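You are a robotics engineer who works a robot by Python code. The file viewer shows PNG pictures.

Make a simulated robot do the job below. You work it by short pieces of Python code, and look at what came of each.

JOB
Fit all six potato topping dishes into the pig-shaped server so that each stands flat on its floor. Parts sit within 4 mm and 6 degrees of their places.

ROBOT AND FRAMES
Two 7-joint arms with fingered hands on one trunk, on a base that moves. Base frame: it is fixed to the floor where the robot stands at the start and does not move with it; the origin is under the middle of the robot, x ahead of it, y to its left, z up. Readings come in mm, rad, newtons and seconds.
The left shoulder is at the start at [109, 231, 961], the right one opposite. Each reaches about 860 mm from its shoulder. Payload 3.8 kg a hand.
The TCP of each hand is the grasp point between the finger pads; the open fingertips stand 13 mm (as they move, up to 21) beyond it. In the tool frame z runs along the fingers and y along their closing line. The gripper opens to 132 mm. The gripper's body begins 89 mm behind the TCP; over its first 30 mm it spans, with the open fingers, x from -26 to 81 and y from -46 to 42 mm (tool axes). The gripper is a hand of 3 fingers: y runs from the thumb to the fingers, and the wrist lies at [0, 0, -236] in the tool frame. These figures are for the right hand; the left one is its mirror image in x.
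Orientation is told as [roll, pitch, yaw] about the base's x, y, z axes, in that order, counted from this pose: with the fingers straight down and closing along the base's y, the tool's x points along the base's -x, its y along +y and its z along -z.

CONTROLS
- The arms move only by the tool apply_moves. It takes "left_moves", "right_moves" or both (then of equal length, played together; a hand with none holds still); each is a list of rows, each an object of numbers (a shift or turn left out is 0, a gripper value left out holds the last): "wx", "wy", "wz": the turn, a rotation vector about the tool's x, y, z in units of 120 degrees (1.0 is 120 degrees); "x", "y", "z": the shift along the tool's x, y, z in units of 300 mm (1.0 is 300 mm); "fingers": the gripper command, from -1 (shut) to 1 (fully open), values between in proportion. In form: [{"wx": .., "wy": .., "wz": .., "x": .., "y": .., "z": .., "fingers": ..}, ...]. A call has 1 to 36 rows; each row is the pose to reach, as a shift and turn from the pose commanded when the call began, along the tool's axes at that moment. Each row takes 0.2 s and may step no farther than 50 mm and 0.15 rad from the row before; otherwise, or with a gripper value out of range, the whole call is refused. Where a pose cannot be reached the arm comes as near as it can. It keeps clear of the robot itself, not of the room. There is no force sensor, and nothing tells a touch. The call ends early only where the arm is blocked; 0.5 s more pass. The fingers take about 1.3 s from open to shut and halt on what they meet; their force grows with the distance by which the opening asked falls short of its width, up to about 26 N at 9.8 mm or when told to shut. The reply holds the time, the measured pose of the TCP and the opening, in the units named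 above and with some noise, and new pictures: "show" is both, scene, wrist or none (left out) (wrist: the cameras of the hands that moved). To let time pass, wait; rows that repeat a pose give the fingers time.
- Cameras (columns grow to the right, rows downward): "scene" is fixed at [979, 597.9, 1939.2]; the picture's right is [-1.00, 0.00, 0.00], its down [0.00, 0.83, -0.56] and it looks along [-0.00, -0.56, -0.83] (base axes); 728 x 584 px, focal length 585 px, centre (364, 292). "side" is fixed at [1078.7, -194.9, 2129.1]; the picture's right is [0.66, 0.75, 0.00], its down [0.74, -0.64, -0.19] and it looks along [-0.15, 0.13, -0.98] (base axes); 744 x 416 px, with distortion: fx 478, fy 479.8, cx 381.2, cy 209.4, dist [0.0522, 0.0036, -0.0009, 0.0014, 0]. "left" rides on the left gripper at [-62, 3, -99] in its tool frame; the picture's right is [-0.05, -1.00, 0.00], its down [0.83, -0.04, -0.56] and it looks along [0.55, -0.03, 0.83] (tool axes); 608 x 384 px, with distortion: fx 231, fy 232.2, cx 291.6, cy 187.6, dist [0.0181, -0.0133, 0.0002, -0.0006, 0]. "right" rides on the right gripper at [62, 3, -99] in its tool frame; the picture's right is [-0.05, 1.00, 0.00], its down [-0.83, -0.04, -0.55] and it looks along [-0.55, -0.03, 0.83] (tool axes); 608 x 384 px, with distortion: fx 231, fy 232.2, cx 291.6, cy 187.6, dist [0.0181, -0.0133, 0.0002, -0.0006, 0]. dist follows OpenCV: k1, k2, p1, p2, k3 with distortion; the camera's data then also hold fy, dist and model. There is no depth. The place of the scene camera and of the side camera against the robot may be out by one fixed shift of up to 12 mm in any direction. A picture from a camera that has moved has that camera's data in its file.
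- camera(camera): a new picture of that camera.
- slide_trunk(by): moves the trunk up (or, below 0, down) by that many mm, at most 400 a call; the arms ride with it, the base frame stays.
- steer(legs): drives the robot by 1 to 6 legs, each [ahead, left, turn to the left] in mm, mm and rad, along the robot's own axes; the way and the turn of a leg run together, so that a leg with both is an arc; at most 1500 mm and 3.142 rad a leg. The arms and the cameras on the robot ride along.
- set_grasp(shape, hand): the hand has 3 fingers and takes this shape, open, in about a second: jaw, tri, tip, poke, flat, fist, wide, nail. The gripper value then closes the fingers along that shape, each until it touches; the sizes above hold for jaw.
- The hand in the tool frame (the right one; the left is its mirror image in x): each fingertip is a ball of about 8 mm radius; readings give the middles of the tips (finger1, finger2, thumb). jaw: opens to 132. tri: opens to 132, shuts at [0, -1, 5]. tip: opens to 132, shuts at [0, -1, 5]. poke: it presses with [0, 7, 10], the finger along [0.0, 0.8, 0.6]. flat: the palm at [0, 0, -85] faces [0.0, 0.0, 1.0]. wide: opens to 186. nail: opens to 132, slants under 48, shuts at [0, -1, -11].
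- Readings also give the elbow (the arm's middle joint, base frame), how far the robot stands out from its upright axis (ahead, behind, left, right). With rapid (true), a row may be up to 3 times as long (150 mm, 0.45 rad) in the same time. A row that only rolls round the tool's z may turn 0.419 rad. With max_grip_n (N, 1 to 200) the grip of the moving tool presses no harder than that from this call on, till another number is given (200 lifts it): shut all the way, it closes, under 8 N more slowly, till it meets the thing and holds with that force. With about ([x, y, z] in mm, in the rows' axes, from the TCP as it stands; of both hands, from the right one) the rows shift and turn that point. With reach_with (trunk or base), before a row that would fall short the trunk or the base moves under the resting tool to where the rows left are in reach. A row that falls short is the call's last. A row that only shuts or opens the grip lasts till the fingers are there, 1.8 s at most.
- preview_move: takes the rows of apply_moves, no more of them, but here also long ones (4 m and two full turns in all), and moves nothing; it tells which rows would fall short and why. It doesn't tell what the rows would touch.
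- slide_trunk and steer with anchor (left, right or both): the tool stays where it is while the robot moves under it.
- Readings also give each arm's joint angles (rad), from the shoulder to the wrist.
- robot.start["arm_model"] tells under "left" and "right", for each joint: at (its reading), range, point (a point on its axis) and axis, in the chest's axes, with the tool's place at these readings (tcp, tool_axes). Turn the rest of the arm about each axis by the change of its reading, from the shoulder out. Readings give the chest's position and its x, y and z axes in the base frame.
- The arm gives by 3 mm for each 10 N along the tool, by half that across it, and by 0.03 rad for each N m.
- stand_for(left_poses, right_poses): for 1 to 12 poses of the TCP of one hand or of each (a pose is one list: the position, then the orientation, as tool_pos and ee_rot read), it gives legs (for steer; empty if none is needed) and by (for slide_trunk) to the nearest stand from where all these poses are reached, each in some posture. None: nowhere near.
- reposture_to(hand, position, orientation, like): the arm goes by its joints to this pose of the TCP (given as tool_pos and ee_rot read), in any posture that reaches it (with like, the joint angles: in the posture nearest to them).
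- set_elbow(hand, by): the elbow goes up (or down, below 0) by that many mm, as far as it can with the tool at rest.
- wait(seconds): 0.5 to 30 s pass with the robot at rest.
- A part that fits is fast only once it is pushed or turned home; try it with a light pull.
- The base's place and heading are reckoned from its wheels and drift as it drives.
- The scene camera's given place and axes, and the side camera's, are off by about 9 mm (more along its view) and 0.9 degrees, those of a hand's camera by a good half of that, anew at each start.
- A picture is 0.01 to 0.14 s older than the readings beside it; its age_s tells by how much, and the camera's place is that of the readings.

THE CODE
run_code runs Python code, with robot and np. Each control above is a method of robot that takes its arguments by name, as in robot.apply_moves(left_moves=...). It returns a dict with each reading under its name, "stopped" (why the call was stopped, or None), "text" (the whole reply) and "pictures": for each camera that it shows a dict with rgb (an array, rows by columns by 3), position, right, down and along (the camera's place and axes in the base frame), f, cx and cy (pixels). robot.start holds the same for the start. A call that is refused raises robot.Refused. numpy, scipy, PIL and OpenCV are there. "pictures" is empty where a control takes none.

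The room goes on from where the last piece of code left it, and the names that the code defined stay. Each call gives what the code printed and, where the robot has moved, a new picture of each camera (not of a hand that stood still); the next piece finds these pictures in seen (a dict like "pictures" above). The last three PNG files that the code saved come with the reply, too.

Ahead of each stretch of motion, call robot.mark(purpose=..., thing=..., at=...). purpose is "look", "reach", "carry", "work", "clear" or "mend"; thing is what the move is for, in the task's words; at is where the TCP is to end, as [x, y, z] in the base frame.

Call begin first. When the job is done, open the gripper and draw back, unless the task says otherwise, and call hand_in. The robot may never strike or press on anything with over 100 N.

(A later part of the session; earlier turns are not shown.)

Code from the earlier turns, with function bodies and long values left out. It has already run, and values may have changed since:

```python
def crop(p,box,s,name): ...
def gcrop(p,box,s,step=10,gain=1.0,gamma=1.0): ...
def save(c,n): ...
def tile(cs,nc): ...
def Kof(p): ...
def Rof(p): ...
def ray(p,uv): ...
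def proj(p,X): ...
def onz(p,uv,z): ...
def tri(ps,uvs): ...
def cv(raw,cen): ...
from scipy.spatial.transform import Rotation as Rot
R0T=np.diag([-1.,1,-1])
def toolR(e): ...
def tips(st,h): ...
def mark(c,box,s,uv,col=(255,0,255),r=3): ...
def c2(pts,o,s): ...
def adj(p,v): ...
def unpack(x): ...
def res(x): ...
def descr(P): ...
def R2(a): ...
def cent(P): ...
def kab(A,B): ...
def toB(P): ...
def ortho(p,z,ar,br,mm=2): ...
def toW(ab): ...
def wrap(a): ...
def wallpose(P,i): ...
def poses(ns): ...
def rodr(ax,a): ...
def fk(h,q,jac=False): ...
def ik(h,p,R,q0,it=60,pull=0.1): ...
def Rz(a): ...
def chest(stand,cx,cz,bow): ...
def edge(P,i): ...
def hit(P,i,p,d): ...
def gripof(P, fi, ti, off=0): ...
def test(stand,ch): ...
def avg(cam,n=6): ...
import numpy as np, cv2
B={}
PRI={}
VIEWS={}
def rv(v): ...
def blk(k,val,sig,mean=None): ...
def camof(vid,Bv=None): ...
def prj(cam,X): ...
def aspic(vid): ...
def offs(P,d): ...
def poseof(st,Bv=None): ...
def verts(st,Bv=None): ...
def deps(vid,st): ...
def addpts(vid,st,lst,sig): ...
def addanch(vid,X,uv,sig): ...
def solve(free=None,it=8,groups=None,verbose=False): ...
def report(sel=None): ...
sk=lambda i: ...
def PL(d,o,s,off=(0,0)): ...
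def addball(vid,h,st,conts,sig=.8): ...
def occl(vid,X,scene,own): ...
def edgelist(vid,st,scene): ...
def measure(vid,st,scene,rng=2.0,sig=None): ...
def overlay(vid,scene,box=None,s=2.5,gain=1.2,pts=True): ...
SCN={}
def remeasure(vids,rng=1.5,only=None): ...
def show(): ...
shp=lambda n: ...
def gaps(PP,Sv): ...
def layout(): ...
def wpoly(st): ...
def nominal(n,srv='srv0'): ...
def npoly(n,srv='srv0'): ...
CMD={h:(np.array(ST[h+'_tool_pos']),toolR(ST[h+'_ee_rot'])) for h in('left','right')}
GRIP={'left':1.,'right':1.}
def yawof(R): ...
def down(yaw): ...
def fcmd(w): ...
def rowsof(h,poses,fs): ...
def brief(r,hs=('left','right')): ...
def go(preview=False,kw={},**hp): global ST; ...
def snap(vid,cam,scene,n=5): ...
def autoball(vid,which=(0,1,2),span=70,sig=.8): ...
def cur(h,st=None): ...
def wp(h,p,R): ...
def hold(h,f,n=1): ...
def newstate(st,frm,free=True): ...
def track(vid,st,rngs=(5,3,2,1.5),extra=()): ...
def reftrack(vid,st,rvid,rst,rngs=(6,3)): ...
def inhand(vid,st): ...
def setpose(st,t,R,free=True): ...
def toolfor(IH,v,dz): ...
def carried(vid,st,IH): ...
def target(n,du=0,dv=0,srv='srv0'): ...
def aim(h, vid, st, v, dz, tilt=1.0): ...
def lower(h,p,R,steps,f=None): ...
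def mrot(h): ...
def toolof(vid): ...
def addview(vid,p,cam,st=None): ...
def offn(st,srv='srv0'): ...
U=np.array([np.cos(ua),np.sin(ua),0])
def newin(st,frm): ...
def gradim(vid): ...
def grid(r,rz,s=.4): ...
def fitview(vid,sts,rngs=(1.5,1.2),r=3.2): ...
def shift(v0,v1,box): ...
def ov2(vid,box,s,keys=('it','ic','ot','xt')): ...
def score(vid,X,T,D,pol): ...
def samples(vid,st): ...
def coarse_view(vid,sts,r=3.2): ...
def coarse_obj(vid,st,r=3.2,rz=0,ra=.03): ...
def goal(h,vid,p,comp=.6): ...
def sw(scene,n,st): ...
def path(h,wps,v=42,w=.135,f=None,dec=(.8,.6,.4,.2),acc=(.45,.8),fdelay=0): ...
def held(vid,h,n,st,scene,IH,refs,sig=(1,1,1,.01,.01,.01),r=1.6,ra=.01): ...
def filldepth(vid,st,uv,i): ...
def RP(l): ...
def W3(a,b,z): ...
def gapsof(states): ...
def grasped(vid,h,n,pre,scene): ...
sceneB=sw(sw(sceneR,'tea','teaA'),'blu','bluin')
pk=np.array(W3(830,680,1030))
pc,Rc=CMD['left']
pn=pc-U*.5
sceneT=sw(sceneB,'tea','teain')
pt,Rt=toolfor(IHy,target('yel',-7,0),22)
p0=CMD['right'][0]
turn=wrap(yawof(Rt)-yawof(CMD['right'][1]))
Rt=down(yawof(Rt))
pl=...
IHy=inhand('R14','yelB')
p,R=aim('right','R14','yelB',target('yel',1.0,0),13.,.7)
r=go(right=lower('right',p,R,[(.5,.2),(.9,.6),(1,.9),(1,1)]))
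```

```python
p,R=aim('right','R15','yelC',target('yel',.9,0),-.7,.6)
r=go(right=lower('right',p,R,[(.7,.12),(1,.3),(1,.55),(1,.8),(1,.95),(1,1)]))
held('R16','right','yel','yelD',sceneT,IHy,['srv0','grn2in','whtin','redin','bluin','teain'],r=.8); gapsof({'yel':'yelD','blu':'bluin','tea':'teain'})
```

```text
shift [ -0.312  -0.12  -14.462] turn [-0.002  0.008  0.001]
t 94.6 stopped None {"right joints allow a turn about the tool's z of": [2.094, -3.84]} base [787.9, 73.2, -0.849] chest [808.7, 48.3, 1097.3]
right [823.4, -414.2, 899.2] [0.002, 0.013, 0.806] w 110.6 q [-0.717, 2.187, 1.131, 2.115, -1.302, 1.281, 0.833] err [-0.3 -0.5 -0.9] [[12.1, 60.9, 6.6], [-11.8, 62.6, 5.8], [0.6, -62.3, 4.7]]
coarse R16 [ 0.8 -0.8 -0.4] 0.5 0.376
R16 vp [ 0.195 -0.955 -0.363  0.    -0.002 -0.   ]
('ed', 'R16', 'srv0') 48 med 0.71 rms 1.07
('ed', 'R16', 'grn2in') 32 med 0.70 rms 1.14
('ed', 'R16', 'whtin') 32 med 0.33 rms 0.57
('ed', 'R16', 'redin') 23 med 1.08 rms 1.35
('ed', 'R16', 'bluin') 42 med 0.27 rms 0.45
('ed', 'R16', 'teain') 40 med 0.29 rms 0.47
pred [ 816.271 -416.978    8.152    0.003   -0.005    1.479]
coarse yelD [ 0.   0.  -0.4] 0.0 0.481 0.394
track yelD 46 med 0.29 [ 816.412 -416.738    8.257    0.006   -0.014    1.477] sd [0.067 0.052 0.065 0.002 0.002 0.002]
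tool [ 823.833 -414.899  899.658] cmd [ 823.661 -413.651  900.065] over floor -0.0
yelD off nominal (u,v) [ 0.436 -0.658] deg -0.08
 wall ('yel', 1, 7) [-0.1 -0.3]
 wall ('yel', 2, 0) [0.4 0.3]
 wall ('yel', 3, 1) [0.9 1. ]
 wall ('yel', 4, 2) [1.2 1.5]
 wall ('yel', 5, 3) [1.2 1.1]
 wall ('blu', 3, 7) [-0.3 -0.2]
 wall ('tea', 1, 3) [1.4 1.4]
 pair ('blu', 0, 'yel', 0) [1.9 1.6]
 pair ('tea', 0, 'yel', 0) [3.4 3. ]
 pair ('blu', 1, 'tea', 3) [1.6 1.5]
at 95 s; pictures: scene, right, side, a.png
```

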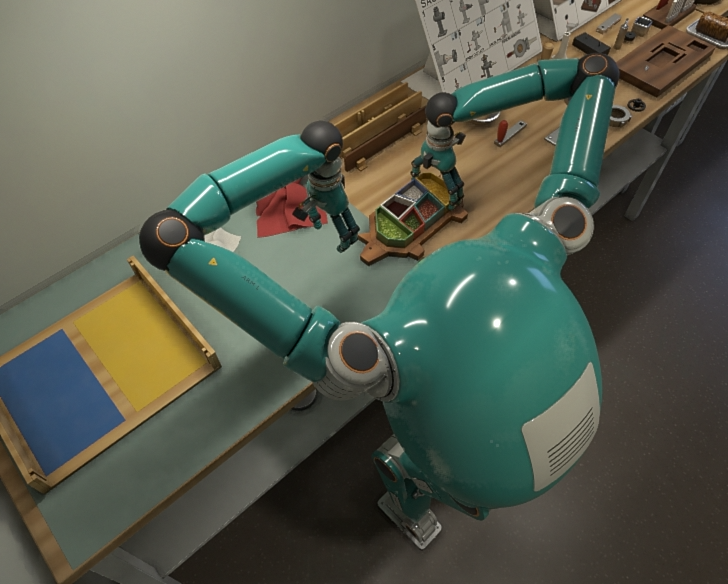

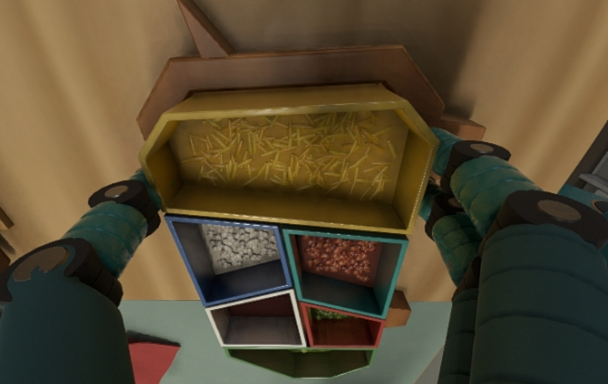

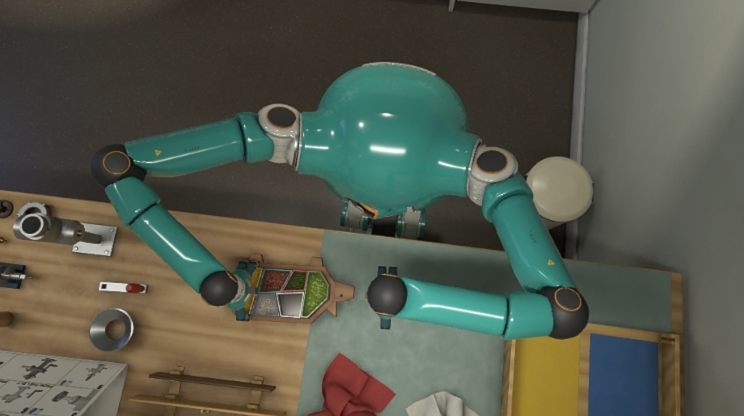

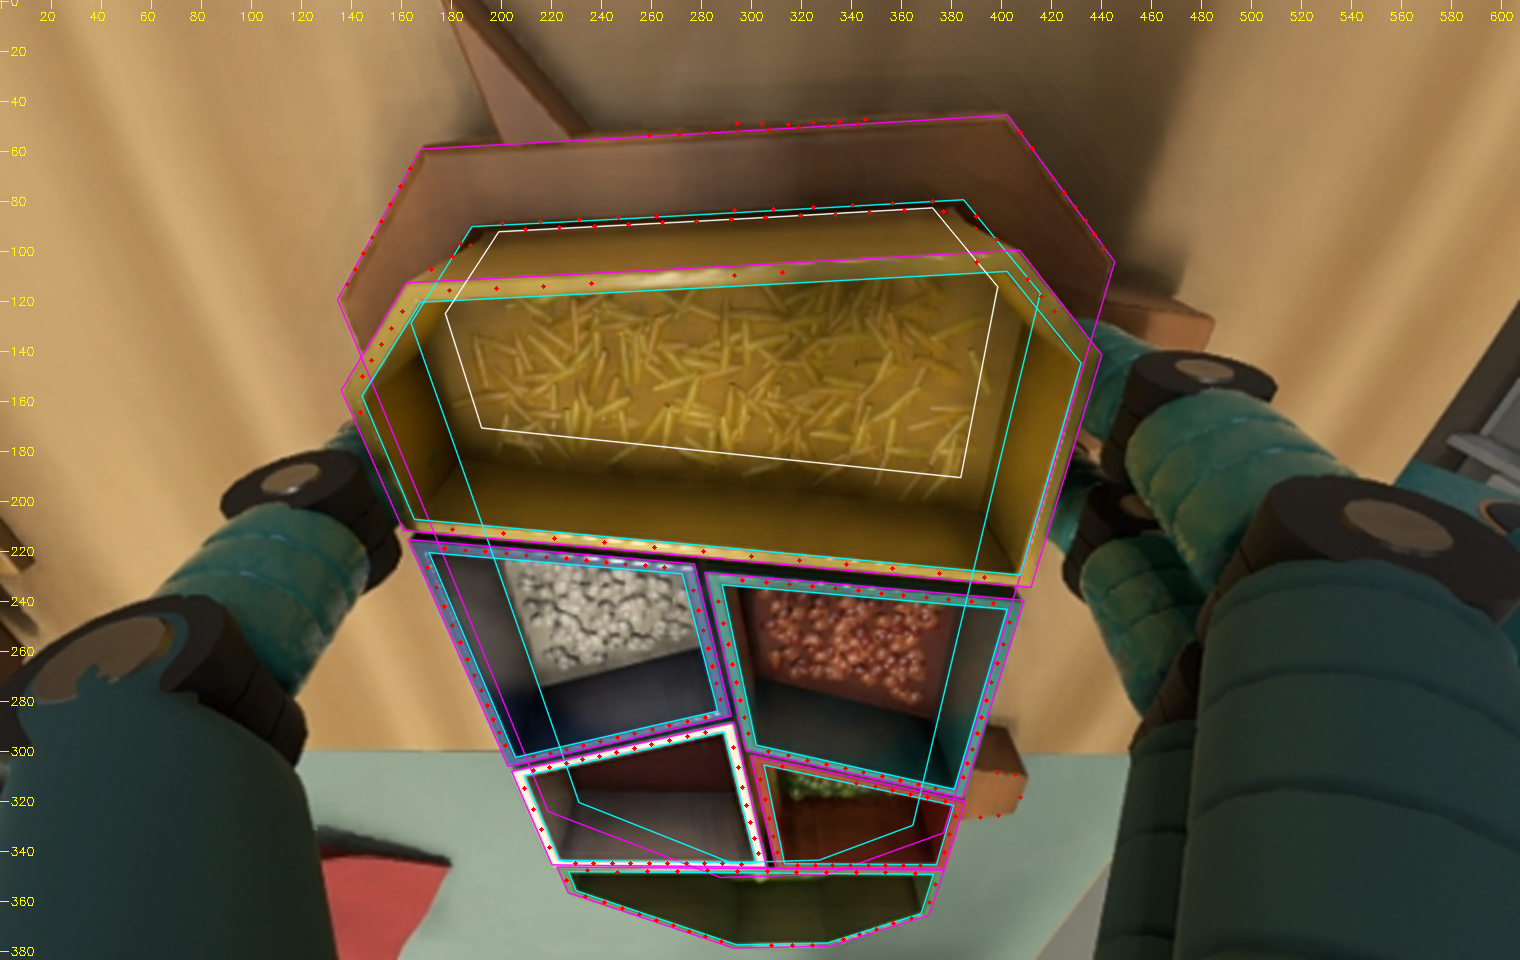

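```python
pc,Rc=CMD['right']; pk=pc+[0,0,125]; robot.mark(purpose="clear",thing="yellow topping dish",at=[float(x) for x in pk])
r=go(right=hold('right',1.,3))
newin('yelin','yelD'); sceneF=sw(sceneT,'yel','yelin'); snap('R17','right',sceneF,4)
pr=path('right',[[*pk,0,down(yawof(Rc))]],v=36); pl=([CMD['left']]*len(pr[0]),list(np.linspace(GRIP['left'],1,len(pr[0])+1)[1:])); r=go(True,right=pr)
if 'every row' in r['text']: r=go(right=pr,left=pl)
snap('R18','right',sceneF,6); snap('L33','left',sceneF,6); snap('sc7','scene',sceneF,6); snap('sd7','side',sceneF,6)
IN=['grn2in','whtin','redin','bluin','teain','yelin']
fitview('R17',['srv0']+IN[:5]); coarse_obj('R17','yelin',1.6,0,.01); track('R17','yelin',(1.5,1.2)); fitview('R18',['srv0']+IN); sg=solve(it=3); LAY=layout()
for s in IN: offn(s)
# flatness: free each pose on the last close views
keep={s:(B['pose:'+s].copy(),PRI['pose:'+s]) for s in IN}
for s in IN:
    PRI['pose:'+s]=(PRI['pose:'+s][0],np.array([20,20,5,.1,.1,.3])); solve(it=5,free=lambda k:k=='pose:'+s,groups=lambda k:k[2]==s); v=B['pose:'+s]; print(s,'z %.2f tilt %.2f deg'%(v[2],np.degrees(np.hypot(v[3],v[4])))); B['pose:'+s],PRI['pose:'+s]=keep[s]
save(overlay('R18',sceneF,(150,30,450,300),4.5,gain=1.6,pts=False),'a.png'); save(gcrop(VIEWS['R18'],(150,30,450,300),4.5,gain=1.6,gamma=.85),'b.png')
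```

```text
t 96.2 stopped None {"right joints allow a turn about the tool's z of": [2.094, -3.84]} base [787.9, 73.2, -0.849] chest [808.7, 48.2, 1097.3]
right [824.3, -415.1, 898.3] [0.002, 0.013, 0.806] w 132.2 q [-0.719, 2.187, 1.129, 2.115, -1.304, 1.279, 0.834] err [ 0.6 -1.4 -1.8] [[12.3, 74.4, 6.0], [-11.3, 74.8, 5.4], [0.2, -76.0, 3.6]]
7 every row is in reach
right fingertips at the last pose, as now bent (base frame): [[762.0, -371.0, 1018.0], [778.0, -354.0, 1018.0], [878.0, -467.0, 1020.0]]
t 98.1 stopped None {"left joints allow a turn about the tool's z of": [4.887, -1.571], "right joints allow a turn about the tool's z of": [2.269, -3.665]} base [787.9, 73.2, -0.849] chest [808.6, 49.0, 1101.2]
right [822.5, -416.9, 1025.1] [0.002, 0.002, 0.806] w 132.2 q [-0.586, 2.154, 1.342, 1.983, -1.1, 1.607, 0.771] err [-1.2 -3.2  0. ] [[12.3, 74.4, 6.0], [-11.3, 74.8, 5.4], [0.2, -76.0, 3.6]]
left [1058.6, -168.1, 1028.8] [0.001, 0.003, 0.82] w 130.7 q [2.361, 0.97, -1.361, 2.061, -1.082, 1.529, 1.703] err [-1.2 -0.3 -1.2] [[-12.4, 73.6, 6.1], [12.8, 74.4, 5.0], [0.1, -72.9, 5.7]]
coarse R17 [0.  1.6 0.8] 0.487 0.353
R17 vp [ 0.079  1.038  0.01   0.003 -0.003  0.002]
('ed', 'R17', 'srv0') 44 med 0.63 rms 0.96
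('ed', 'R17', 'grn2in') 27 med 0.65 rms 1.11
('ed', 'R17', 'whtin') 32 med 0.35 rms 0.57
('ed', 'R17', 'redin') 23 med 1.57 rms 1.40
('ed', 'R17', 'bluin') 42 med 0.37 rms 0.49
('ed', 'R17', 'teain') 40 med 0.24 rms 0.46
coarse yelin [-0.4 -0.4  0. ] 0.0 0.468 0.347
track yelin 41 med 1.29 [ 816.093 -417.006   -0.014    0.      -0.001    1.478] sd [0.043 0.046 0.036 0.001 0.001 0.002]
coarse R18 [ 0.4  0.4 -0.4] 0.493 0.417
R18 vp [-0.416 -0.295 -0.586  0.003 -0.002 -0.001]
('ed', 'R18', 'srv0') 57 med 0.50 rms 0.59
('ed', 'R18', 'grn2in') 23 med 0.68 rms 1.16
('ed', 'R18', 'whtin') 22 med 0.32 rms 0.48
('ed', 'R18', 'redin') 13 med 0.99 rms 1.36
('ed', 'R18', 'bluin') 21 med 0.97 rms 0.92
('ed', 'R18', 'teain') 27 med 0.34 rms 0.63
('ed', 'R18', 'yelin') 37 med 0.65 rms 0.75
gaps [0.587 1.749] rms 0.08577712728512105
grn2in off nominal (u,v) [0.487 0.474] deg -0.17
whtin off nominal (u,v) [ 0.914 -0.615] deg -0.29
redin off nominal (u,v) [1.562 0.224] deg 0.22
bluin off nominal (u,v) [ 0.427 -0.821] deg 0.02
teain off nominal (u,v) [ 1.787 -0.75 ] deg 0.12
yelin off nominal (u,v) [-0.047 -0.714] deg 0.11
grn2in z 0.11 tilt 0.29 deg
whtin z 0.10 tilt 0.14 deg
redin z 0.18 tilt 0.49 deg
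bluin z -0.01 tilt 0.02 deg
teain z 0.03 tilt 0.09 deg
yelin z -0.09 tilt 0.70 deg
at 98 s; pictures: scene, right, left, side, a.png, b.png
```

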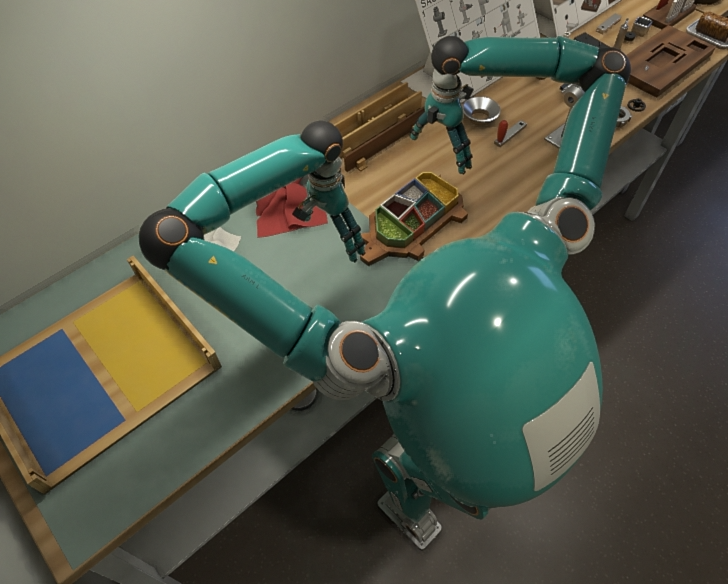

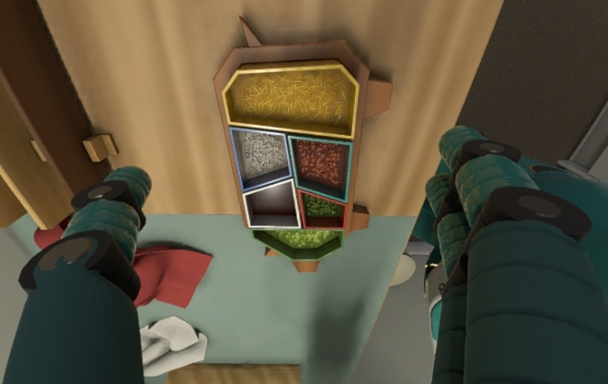

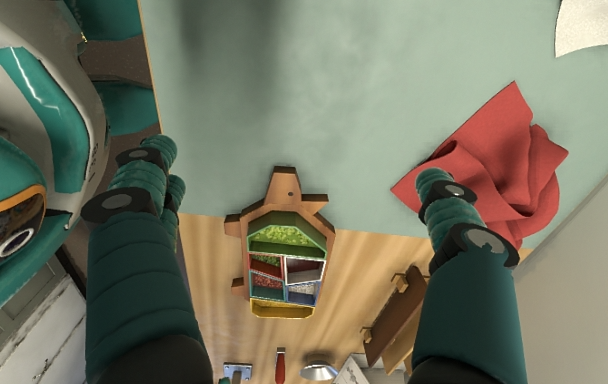

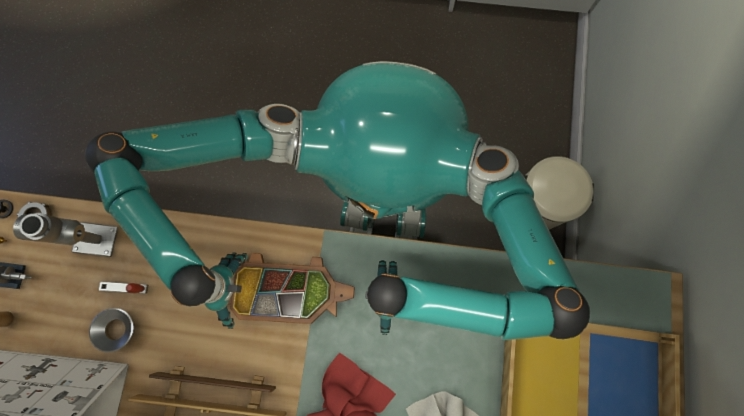

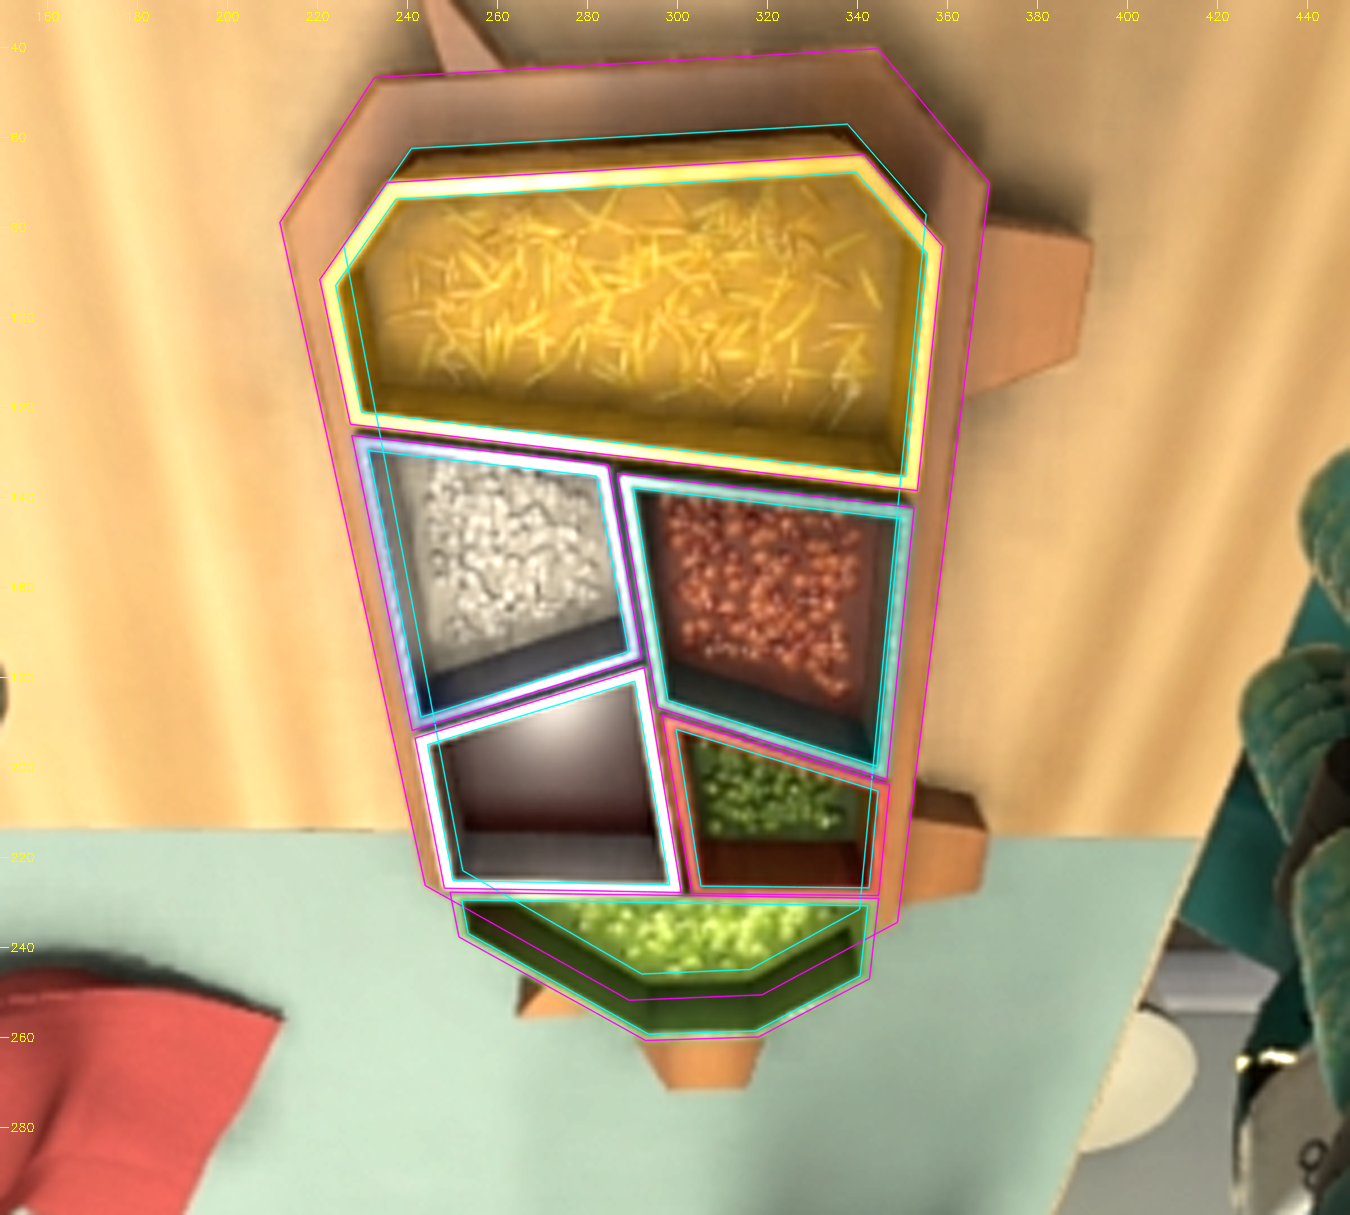

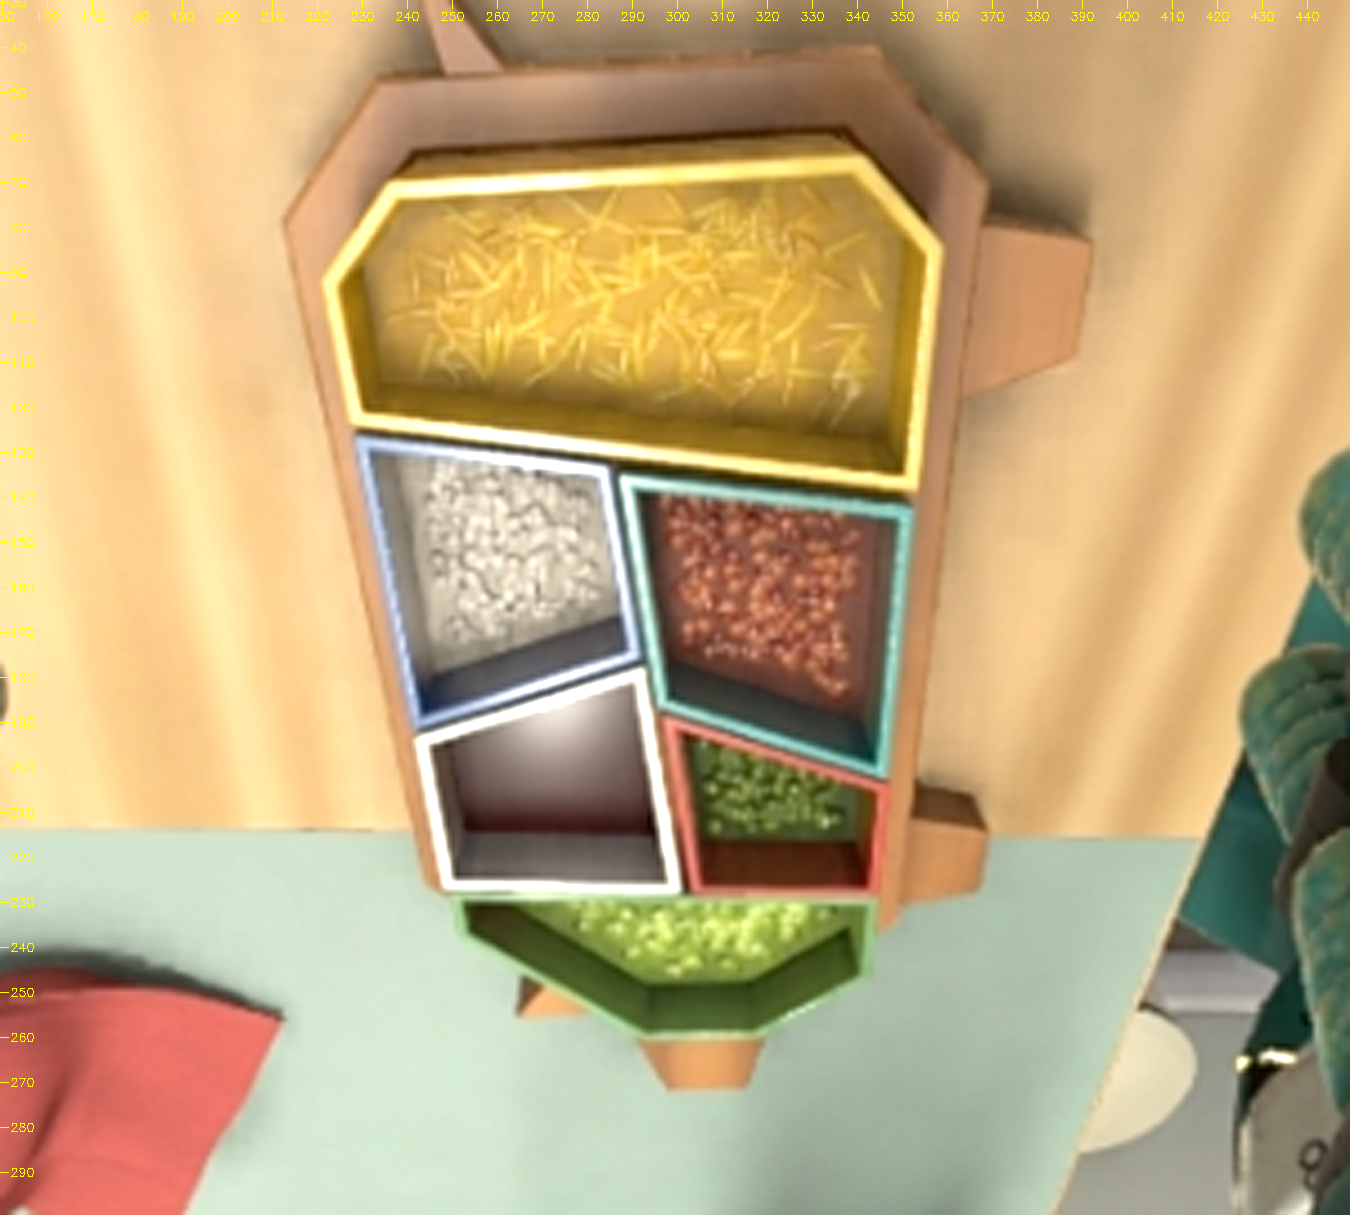

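Request:
hand_in()

```text
Handed in.
```

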